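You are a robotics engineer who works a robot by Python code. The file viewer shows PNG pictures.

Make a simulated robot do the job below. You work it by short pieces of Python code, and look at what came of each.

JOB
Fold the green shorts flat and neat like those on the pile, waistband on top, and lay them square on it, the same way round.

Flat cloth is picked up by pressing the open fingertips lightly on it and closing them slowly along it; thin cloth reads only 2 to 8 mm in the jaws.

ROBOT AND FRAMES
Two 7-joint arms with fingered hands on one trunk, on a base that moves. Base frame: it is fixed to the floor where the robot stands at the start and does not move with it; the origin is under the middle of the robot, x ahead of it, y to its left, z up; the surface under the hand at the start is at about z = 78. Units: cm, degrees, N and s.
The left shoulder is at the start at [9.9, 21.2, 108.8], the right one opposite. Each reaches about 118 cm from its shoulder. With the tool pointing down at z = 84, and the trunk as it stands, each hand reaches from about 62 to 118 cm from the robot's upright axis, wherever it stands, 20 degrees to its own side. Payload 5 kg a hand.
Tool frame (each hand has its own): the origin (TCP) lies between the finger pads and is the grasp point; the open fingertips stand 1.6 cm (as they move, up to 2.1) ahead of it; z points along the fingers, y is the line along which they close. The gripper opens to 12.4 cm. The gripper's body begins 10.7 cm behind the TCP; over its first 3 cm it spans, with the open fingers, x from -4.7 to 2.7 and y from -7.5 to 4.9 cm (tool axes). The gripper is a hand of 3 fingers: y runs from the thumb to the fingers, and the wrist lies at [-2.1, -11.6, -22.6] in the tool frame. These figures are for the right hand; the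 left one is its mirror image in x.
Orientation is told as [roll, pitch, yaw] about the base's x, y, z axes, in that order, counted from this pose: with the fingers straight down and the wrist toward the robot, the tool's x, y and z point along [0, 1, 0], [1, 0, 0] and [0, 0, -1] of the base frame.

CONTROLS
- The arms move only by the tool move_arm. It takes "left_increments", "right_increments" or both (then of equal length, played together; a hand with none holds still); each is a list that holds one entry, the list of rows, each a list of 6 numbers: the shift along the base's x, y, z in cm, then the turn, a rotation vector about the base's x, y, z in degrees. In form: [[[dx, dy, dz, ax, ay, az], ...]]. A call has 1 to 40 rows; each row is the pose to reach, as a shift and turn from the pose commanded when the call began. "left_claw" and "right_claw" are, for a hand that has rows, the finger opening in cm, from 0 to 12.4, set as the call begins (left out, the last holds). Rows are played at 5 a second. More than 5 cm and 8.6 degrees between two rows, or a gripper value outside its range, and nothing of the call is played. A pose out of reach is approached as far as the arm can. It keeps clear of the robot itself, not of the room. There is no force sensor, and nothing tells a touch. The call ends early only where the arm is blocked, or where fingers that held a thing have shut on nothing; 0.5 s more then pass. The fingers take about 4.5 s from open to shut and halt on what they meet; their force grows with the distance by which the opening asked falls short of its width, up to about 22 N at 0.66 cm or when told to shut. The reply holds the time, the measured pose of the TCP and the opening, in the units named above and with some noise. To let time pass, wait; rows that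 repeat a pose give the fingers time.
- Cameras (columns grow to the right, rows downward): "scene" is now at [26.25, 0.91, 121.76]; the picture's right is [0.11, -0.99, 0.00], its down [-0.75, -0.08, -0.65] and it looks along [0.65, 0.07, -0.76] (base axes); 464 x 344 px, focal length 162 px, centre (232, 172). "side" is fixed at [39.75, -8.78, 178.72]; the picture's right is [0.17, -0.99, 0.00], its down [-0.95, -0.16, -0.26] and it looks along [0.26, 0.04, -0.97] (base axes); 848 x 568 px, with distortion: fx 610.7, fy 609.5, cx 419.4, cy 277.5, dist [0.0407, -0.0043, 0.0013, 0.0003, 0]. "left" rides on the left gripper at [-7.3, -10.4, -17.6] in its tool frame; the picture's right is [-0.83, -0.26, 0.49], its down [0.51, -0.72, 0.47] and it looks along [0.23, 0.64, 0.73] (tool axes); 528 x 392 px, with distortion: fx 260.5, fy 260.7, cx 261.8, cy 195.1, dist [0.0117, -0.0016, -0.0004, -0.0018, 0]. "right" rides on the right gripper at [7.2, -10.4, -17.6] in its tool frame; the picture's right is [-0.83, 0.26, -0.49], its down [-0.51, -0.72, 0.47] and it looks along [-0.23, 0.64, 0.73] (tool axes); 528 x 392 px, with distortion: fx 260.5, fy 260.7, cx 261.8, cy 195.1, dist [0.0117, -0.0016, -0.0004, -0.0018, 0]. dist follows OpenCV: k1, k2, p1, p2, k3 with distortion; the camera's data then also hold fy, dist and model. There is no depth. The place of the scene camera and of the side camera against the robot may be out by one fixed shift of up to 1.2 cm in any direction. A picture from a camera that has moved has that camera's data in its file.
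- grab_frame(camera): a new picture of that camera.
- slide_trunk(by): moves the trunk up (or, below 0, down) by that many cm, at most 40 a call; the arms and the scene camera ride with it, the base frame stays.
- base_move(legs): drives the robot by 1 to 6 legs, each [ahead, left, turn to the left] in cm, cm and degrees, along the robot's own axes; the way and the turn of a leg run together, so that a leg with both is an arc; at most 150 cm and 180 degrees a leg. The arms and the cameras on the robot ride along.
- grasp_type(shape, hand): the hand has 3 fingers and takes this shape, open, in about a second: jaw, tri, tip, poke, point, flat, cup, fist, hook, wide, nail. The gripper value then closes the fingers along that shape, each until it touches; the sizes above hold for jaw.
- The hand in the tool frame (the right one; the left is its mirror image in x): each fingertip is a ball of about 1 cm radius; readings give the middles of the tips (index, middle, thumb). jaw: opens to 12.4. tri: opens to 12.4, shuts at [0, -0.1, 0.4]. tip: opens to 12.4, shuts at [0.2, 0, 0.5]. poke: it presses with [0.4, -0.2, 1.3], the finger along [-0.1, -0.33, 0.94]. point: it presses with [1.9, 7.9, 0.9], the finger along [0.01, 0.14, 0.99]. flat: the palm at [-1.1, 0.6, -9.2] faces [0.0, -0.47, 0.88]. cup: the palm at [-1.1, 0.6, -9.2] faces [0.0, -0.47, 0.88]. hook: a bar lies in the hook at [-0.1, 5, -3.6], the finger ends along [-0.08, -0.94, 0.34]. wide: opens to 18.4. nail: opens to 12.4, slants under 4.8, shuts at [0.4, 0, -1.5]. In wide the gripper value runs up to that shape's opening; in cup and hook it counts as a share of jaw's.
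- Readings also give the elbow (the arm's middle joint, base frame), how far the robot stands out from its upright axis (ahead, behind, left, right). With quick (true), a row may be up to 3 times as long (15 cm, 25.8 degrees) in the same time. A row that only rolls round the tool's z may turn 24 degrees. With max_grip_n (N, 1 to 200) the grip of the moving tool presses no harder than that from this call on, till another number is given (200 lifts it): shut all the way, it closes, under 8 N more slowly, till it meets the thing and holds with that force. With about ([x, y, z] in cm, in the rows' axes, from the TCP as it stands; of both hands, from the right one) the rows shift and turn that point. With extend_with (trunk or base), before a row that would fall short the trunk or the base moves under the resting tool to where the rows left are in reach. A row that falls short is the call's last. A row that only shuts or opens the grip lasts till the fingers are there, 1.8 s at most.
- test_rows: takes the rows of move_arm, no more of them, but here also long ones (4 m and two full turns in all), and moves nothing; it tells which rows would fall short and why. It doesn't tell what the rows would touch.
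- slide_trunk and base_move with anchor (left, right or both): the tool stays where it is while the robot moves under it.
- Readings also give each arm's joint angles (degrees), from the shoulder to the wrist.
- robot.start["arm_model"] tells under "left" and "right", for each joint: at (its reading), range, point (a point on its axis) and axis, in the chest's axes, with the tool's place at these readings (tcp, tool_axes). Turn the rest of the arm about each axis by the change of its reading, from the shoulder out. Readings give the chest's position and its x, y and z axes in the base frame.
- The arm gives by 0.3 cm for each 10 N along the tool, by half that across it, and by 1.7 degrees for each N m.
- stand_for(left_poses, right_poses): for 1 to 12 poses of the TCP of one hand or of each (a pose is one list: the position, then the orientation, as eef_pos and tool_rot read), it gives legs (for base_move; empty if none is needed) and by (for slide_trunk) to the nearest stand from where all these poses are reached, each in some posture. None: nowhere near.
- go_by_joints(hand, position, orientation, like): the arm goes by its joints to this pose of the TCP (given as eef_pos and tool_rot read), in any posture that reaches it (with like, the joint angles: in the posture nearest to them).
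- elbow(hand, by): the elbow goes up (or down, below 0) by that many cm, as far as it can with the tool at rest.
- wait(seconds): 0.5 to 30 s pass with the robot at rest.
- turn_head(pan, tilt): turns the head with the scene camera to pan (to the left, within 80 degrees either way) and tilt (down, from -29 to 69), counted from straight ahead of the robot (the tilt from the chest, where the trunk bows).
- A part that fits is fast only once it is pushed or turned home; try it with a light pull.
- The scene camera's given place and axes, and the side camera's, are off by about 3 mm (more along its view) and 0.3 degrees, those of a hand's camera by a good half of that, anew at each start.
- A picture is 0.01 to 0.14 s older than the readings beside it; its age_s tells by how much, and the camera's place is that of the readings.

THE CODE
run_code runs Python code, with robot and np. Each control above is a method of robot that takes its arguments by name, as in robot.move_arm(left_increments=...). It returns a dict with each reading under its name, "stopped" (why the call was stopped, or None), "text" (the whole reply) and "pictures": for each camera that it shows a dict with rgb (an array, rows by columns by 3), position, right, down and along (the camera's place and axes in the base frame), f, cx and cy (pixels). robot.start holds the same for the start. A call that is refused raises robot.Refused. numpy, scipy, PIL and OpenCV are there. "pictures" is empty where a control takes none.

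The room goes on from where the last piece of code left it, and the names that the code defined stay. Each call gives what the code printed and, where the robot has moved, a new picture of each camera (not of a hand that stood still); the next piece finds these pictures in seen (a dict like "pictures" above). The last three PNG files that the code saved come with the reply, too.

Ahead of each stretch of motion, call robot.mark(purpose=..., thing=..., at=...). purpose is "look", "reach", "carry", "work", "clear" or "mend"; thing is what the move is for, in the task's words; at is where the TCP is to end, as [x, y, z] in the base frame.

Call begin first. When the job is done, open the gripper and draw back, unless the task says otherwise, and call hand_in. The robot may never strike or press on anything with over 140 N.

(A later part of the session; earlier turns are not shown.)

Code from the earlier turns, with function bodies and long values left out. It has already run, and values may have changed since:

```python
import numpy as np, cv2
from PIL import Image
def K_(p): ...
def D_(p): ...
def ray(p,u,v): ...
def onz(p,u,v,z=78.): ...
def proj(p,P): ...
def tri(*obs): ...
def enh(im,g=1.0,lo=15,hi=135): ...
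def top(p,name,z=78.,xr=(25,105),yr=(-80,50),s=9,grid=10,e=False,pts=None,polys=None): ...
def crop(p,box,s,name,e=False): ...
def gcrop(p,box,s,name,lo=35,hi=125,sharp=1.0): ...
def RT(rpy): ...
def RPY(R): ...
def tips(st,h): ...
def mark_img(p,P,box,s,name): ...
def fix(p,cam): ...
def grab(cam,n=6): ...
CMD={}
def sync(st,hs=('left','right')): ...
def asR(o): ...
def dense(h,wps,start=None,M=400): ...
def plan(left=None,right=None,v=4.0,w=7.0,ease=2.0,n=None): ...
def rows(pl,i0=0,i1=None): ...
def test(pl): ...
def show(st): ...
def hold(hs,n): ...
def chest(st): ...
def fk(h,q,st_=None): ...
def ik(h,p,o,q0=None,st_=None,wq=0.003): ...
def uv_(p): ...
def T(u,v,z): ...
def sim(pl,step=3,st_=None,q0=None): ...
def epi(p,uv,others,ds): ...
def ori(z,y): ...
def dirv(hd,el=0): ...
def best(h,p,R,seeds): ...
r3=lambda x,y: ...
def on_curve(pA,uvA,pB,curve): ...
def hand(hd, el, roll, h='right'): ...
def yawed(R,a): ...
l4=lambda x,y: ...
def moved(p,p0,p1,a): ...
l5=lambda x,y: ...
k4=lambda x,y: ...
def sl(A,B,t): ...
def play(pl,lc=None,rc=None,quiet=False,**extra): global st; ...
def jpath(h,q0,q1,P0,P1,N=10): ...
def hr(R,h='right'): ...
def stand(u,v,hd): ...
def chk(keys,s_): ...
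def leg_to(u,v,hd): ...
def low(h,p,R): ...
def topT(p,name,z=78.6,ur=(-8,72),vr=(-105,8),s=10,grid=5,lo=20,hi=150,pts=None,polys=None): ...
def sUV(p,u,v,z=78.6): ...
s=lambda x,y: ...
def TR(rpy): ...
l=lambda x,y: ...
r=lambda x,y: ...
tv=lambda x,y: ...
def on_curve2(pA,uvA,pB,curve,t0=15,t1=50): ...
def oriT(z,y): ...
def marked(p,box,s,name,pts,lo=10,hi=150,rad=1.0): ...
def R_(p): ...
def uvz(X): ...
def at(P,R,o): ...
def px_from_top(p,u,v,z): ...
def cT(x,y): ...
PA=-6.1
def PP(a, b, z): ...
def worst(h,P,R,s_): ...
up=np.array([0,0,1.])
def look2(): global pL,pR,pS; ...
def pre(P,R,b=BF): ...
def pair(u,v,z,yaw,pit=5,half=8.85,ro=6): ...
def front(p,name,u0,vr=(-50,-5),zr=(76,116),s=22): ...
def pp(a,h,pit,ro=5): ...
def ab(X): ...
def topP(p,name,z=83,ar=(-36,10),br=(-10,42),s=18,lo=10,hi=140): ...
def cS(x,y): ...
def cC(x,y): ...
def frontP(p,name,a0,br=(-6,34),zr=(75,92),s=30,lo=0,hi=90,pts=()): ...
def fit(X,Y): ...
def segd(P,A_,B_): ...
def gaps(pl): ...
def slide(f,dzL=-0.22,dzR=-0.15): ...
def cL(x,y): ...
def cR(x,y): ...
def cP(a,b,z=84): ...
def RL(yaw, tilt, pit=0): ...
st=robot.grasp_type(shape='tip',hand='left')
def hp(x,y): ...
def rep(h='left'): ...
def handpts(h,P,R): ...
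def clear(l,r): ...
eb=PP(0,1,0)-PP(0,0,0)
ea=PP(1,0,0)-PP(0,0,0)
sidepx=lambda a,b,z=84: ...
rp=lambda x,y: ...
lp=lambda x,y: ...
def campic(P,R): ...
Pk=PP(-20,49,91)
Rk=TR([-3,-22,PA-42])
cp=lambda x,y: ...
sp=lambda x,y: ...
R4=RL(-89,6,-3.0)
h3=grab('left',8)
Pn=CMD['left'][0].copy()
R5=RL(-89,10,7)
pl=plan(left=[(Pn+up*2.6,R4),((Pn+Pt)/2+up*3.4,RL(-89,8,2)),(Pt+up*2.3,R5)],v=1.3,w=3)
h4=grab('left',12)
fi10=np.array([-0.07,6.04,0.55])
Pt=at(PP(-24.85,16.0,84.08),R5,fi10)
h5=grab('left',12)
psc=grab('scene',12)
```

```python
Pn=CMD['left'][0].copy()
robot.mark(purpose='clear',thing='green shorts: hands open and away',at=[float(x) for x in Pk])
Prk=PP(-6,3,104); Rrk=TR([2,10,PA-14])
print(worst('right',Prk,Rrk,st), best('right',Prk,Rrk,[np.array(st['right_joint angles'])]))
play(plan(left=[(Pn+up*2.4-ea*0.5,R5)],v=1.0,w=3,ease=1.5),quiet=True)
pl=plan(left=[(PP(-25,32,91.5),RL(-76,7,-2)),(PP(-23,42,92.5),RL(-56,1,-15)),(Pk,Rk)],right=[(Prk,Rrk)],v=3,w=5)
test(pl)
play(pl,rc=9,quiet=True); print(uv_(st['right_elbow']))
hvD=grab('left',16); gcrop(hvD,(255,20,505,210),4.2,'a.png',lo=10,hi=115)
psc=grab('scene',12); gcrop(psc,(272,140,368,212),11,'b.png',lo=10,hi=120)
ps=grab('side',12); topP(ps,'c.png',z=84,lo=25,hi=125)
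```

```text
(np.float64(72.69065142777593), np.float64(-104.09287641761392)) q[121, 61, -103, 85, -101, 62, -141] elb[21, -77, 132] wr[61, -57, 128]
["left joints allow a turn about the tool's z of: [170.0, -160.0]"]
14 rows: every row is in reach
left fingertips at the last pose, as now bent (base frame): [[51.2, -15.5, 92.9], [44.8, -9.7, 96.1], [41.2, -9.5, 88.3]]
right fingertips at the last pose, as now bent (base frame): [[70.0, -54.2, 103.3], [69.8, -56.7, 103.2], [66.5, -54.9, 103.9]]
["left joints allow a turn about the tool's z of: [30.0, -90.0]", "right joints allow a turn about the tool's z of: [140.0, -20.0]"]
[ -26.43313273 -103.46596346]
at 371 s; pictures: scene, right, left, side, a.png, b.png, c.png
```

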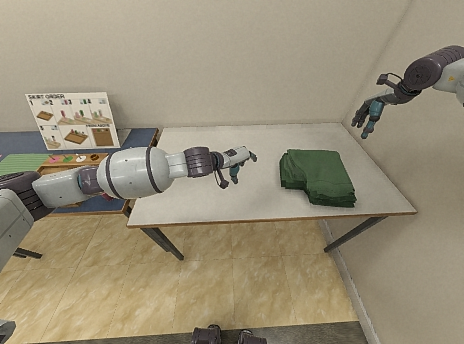

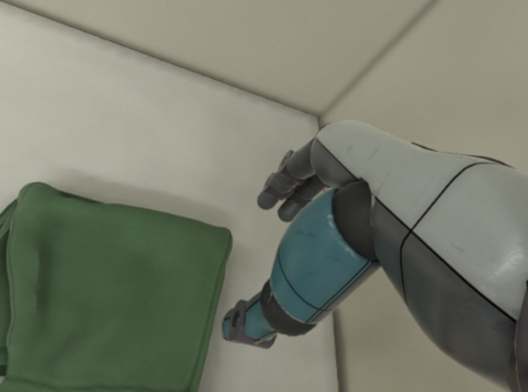

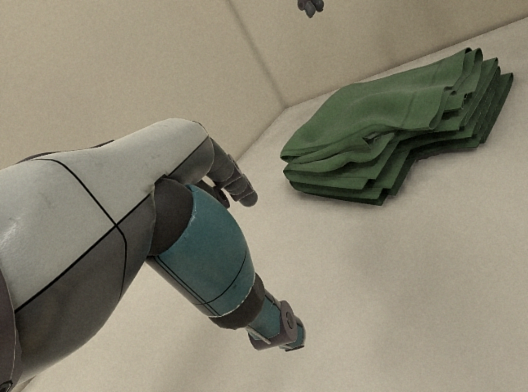

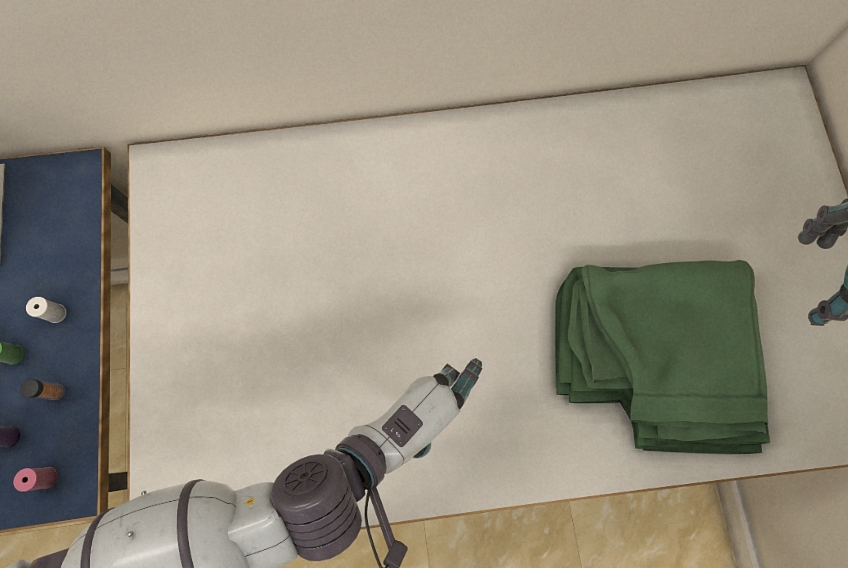

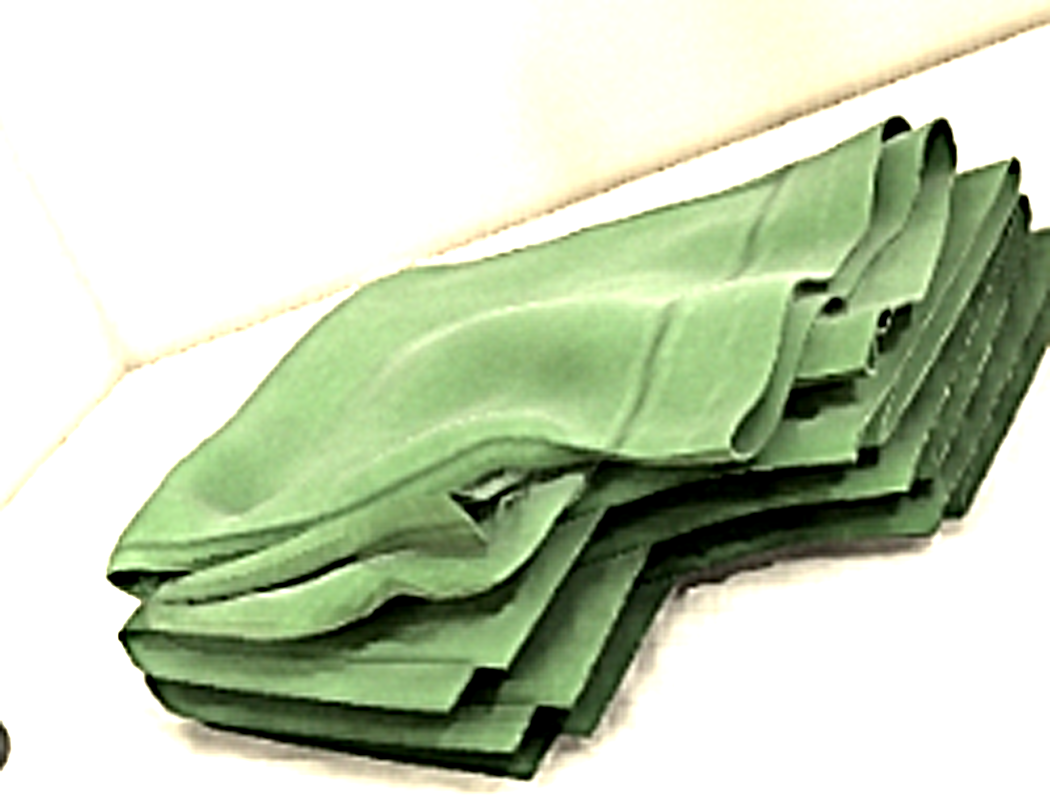

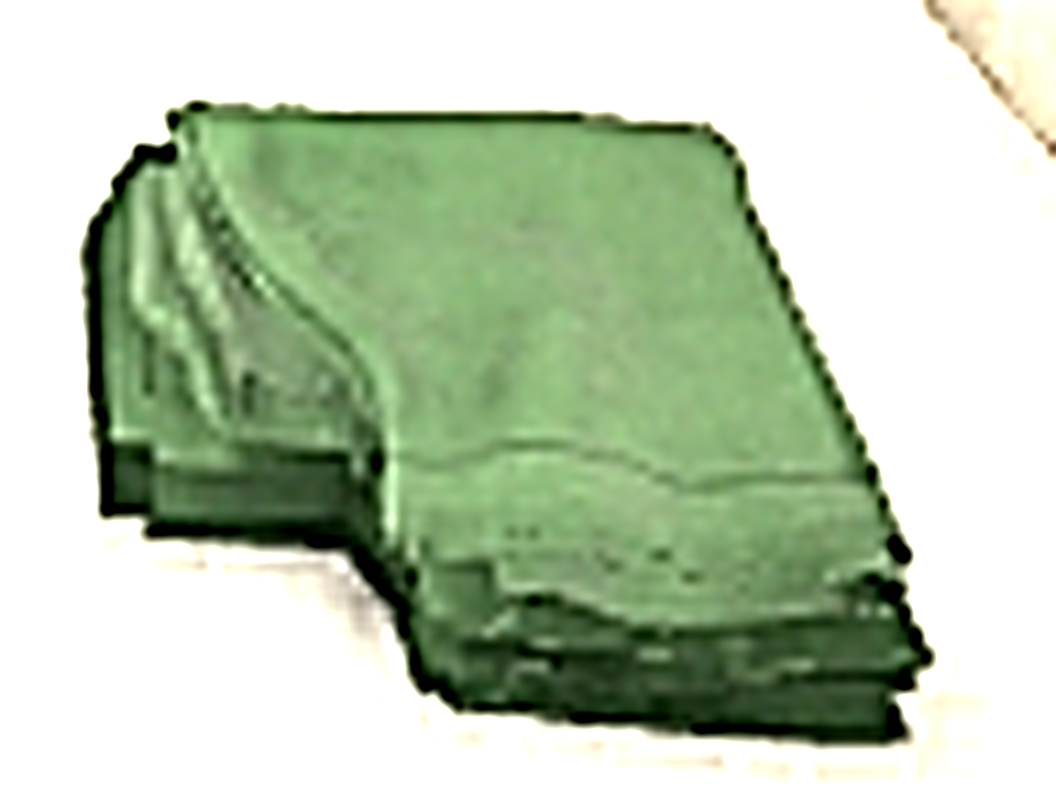

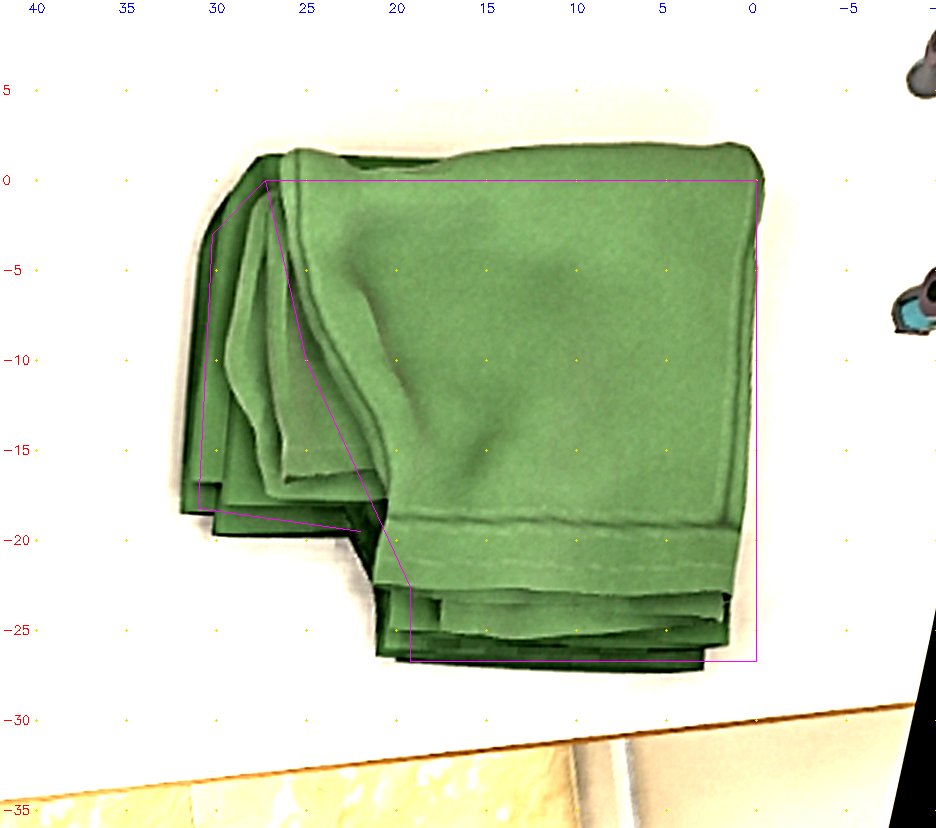

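```python
sidepx=lambda a,b,z=84: proj(ps,np.array([PP(a,b,z)]))[0]
for nm,s_,c_ in [('band seam top',(-18.5,14.5),(535,440)),('band seam low',(-19,7.5),(700,488)),('upper corner',(-22.4,21.2),(400,552)),('lower corner',(-24.9,17.5),(480,635))]:
    X,e=tri((ps,*sidepx(*s_)),(psc,*sp(*c_))); print(nm,ab(X),e)
for nm,xy in [('sil2',(470,315)),('sil3',(560,300)),('sil4',(670,298)),('band',(790,282))]:
    print(nm,[ab(onz(hvD,*cp(*xy),z)) for z in (85,86,87)])
a0=robot.start['pictures']['side']['rgb']; a1=ps['rgb']
Image.fromarray(np.vstack([a0,a1])).save('a.png')
rep('left'); rep('right')
```

```text
band seam top [-18.6, 15.6, 86.2] [0.18, 0.18]
band seam low [-18.9, 7.8, 83.8] [0.38, 0.38]
upper corner [-22.4, 21.0, 83.3] [0.04, 0.04]
lower corner [-24.7, 17.0, 81.1] [0.6, 0.6]
sil2 [[-8.8, 7.7, 85.0], [-10.3, 10.2, 86.0], [-11.7, 12.8, 87.0]]
sil3 [[-13.4, 8.8, 85.0], [-14.6, 11.3, 86.0], [-15.8, 13.8, 87.0]]
sil4 [[-18.5, 11.5, 85.0], [-19.5, 13.9, 86.0], [-20.4, 16.2, 87.0]]
band [[-22.7, 12.8, 85.0], [-23.5, 15.1, 86.0], [-24.2, 17.3, 87.0]]
left gap 10.64 tcp [-20.0, 49.0, 91.0] d [ 0.05 -0.01  0.02] [([-15.5, 45.0], np.float64(92.96)), ([-20.7, 51.8], np.float64(96.01)), ([-24.2, 52.8], np.float64(88.27))]
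right gap 9.24 tcp [-6.0, 2.9, 104.0] d [ 0.   -0.08  0.03] [([-0.6, 2.5], np.float64(102.63)), ([-1.2, 0.1], np.float64(102.54)), ([-11.4, 4.3], np.float64(104.55))]
at 371 s; pictures: a.png
```

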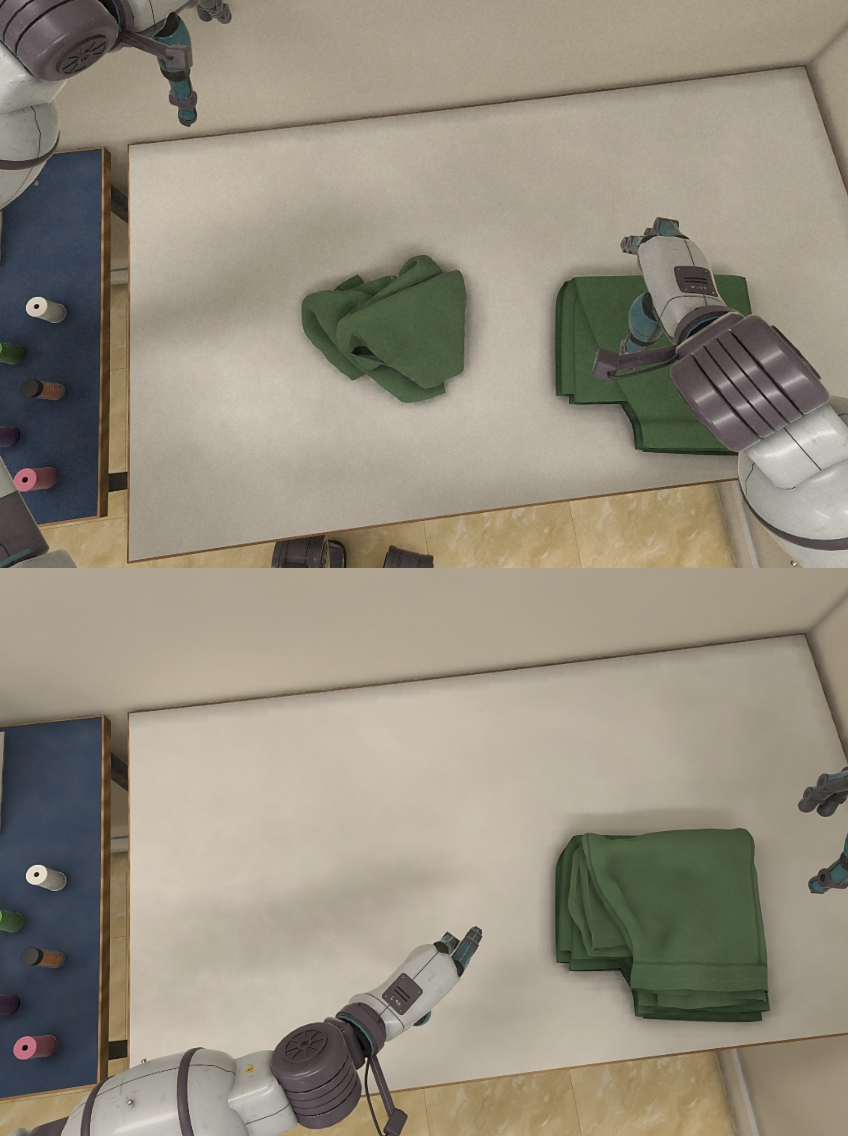

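Request:
hand_in()

```text
Handed in.
```

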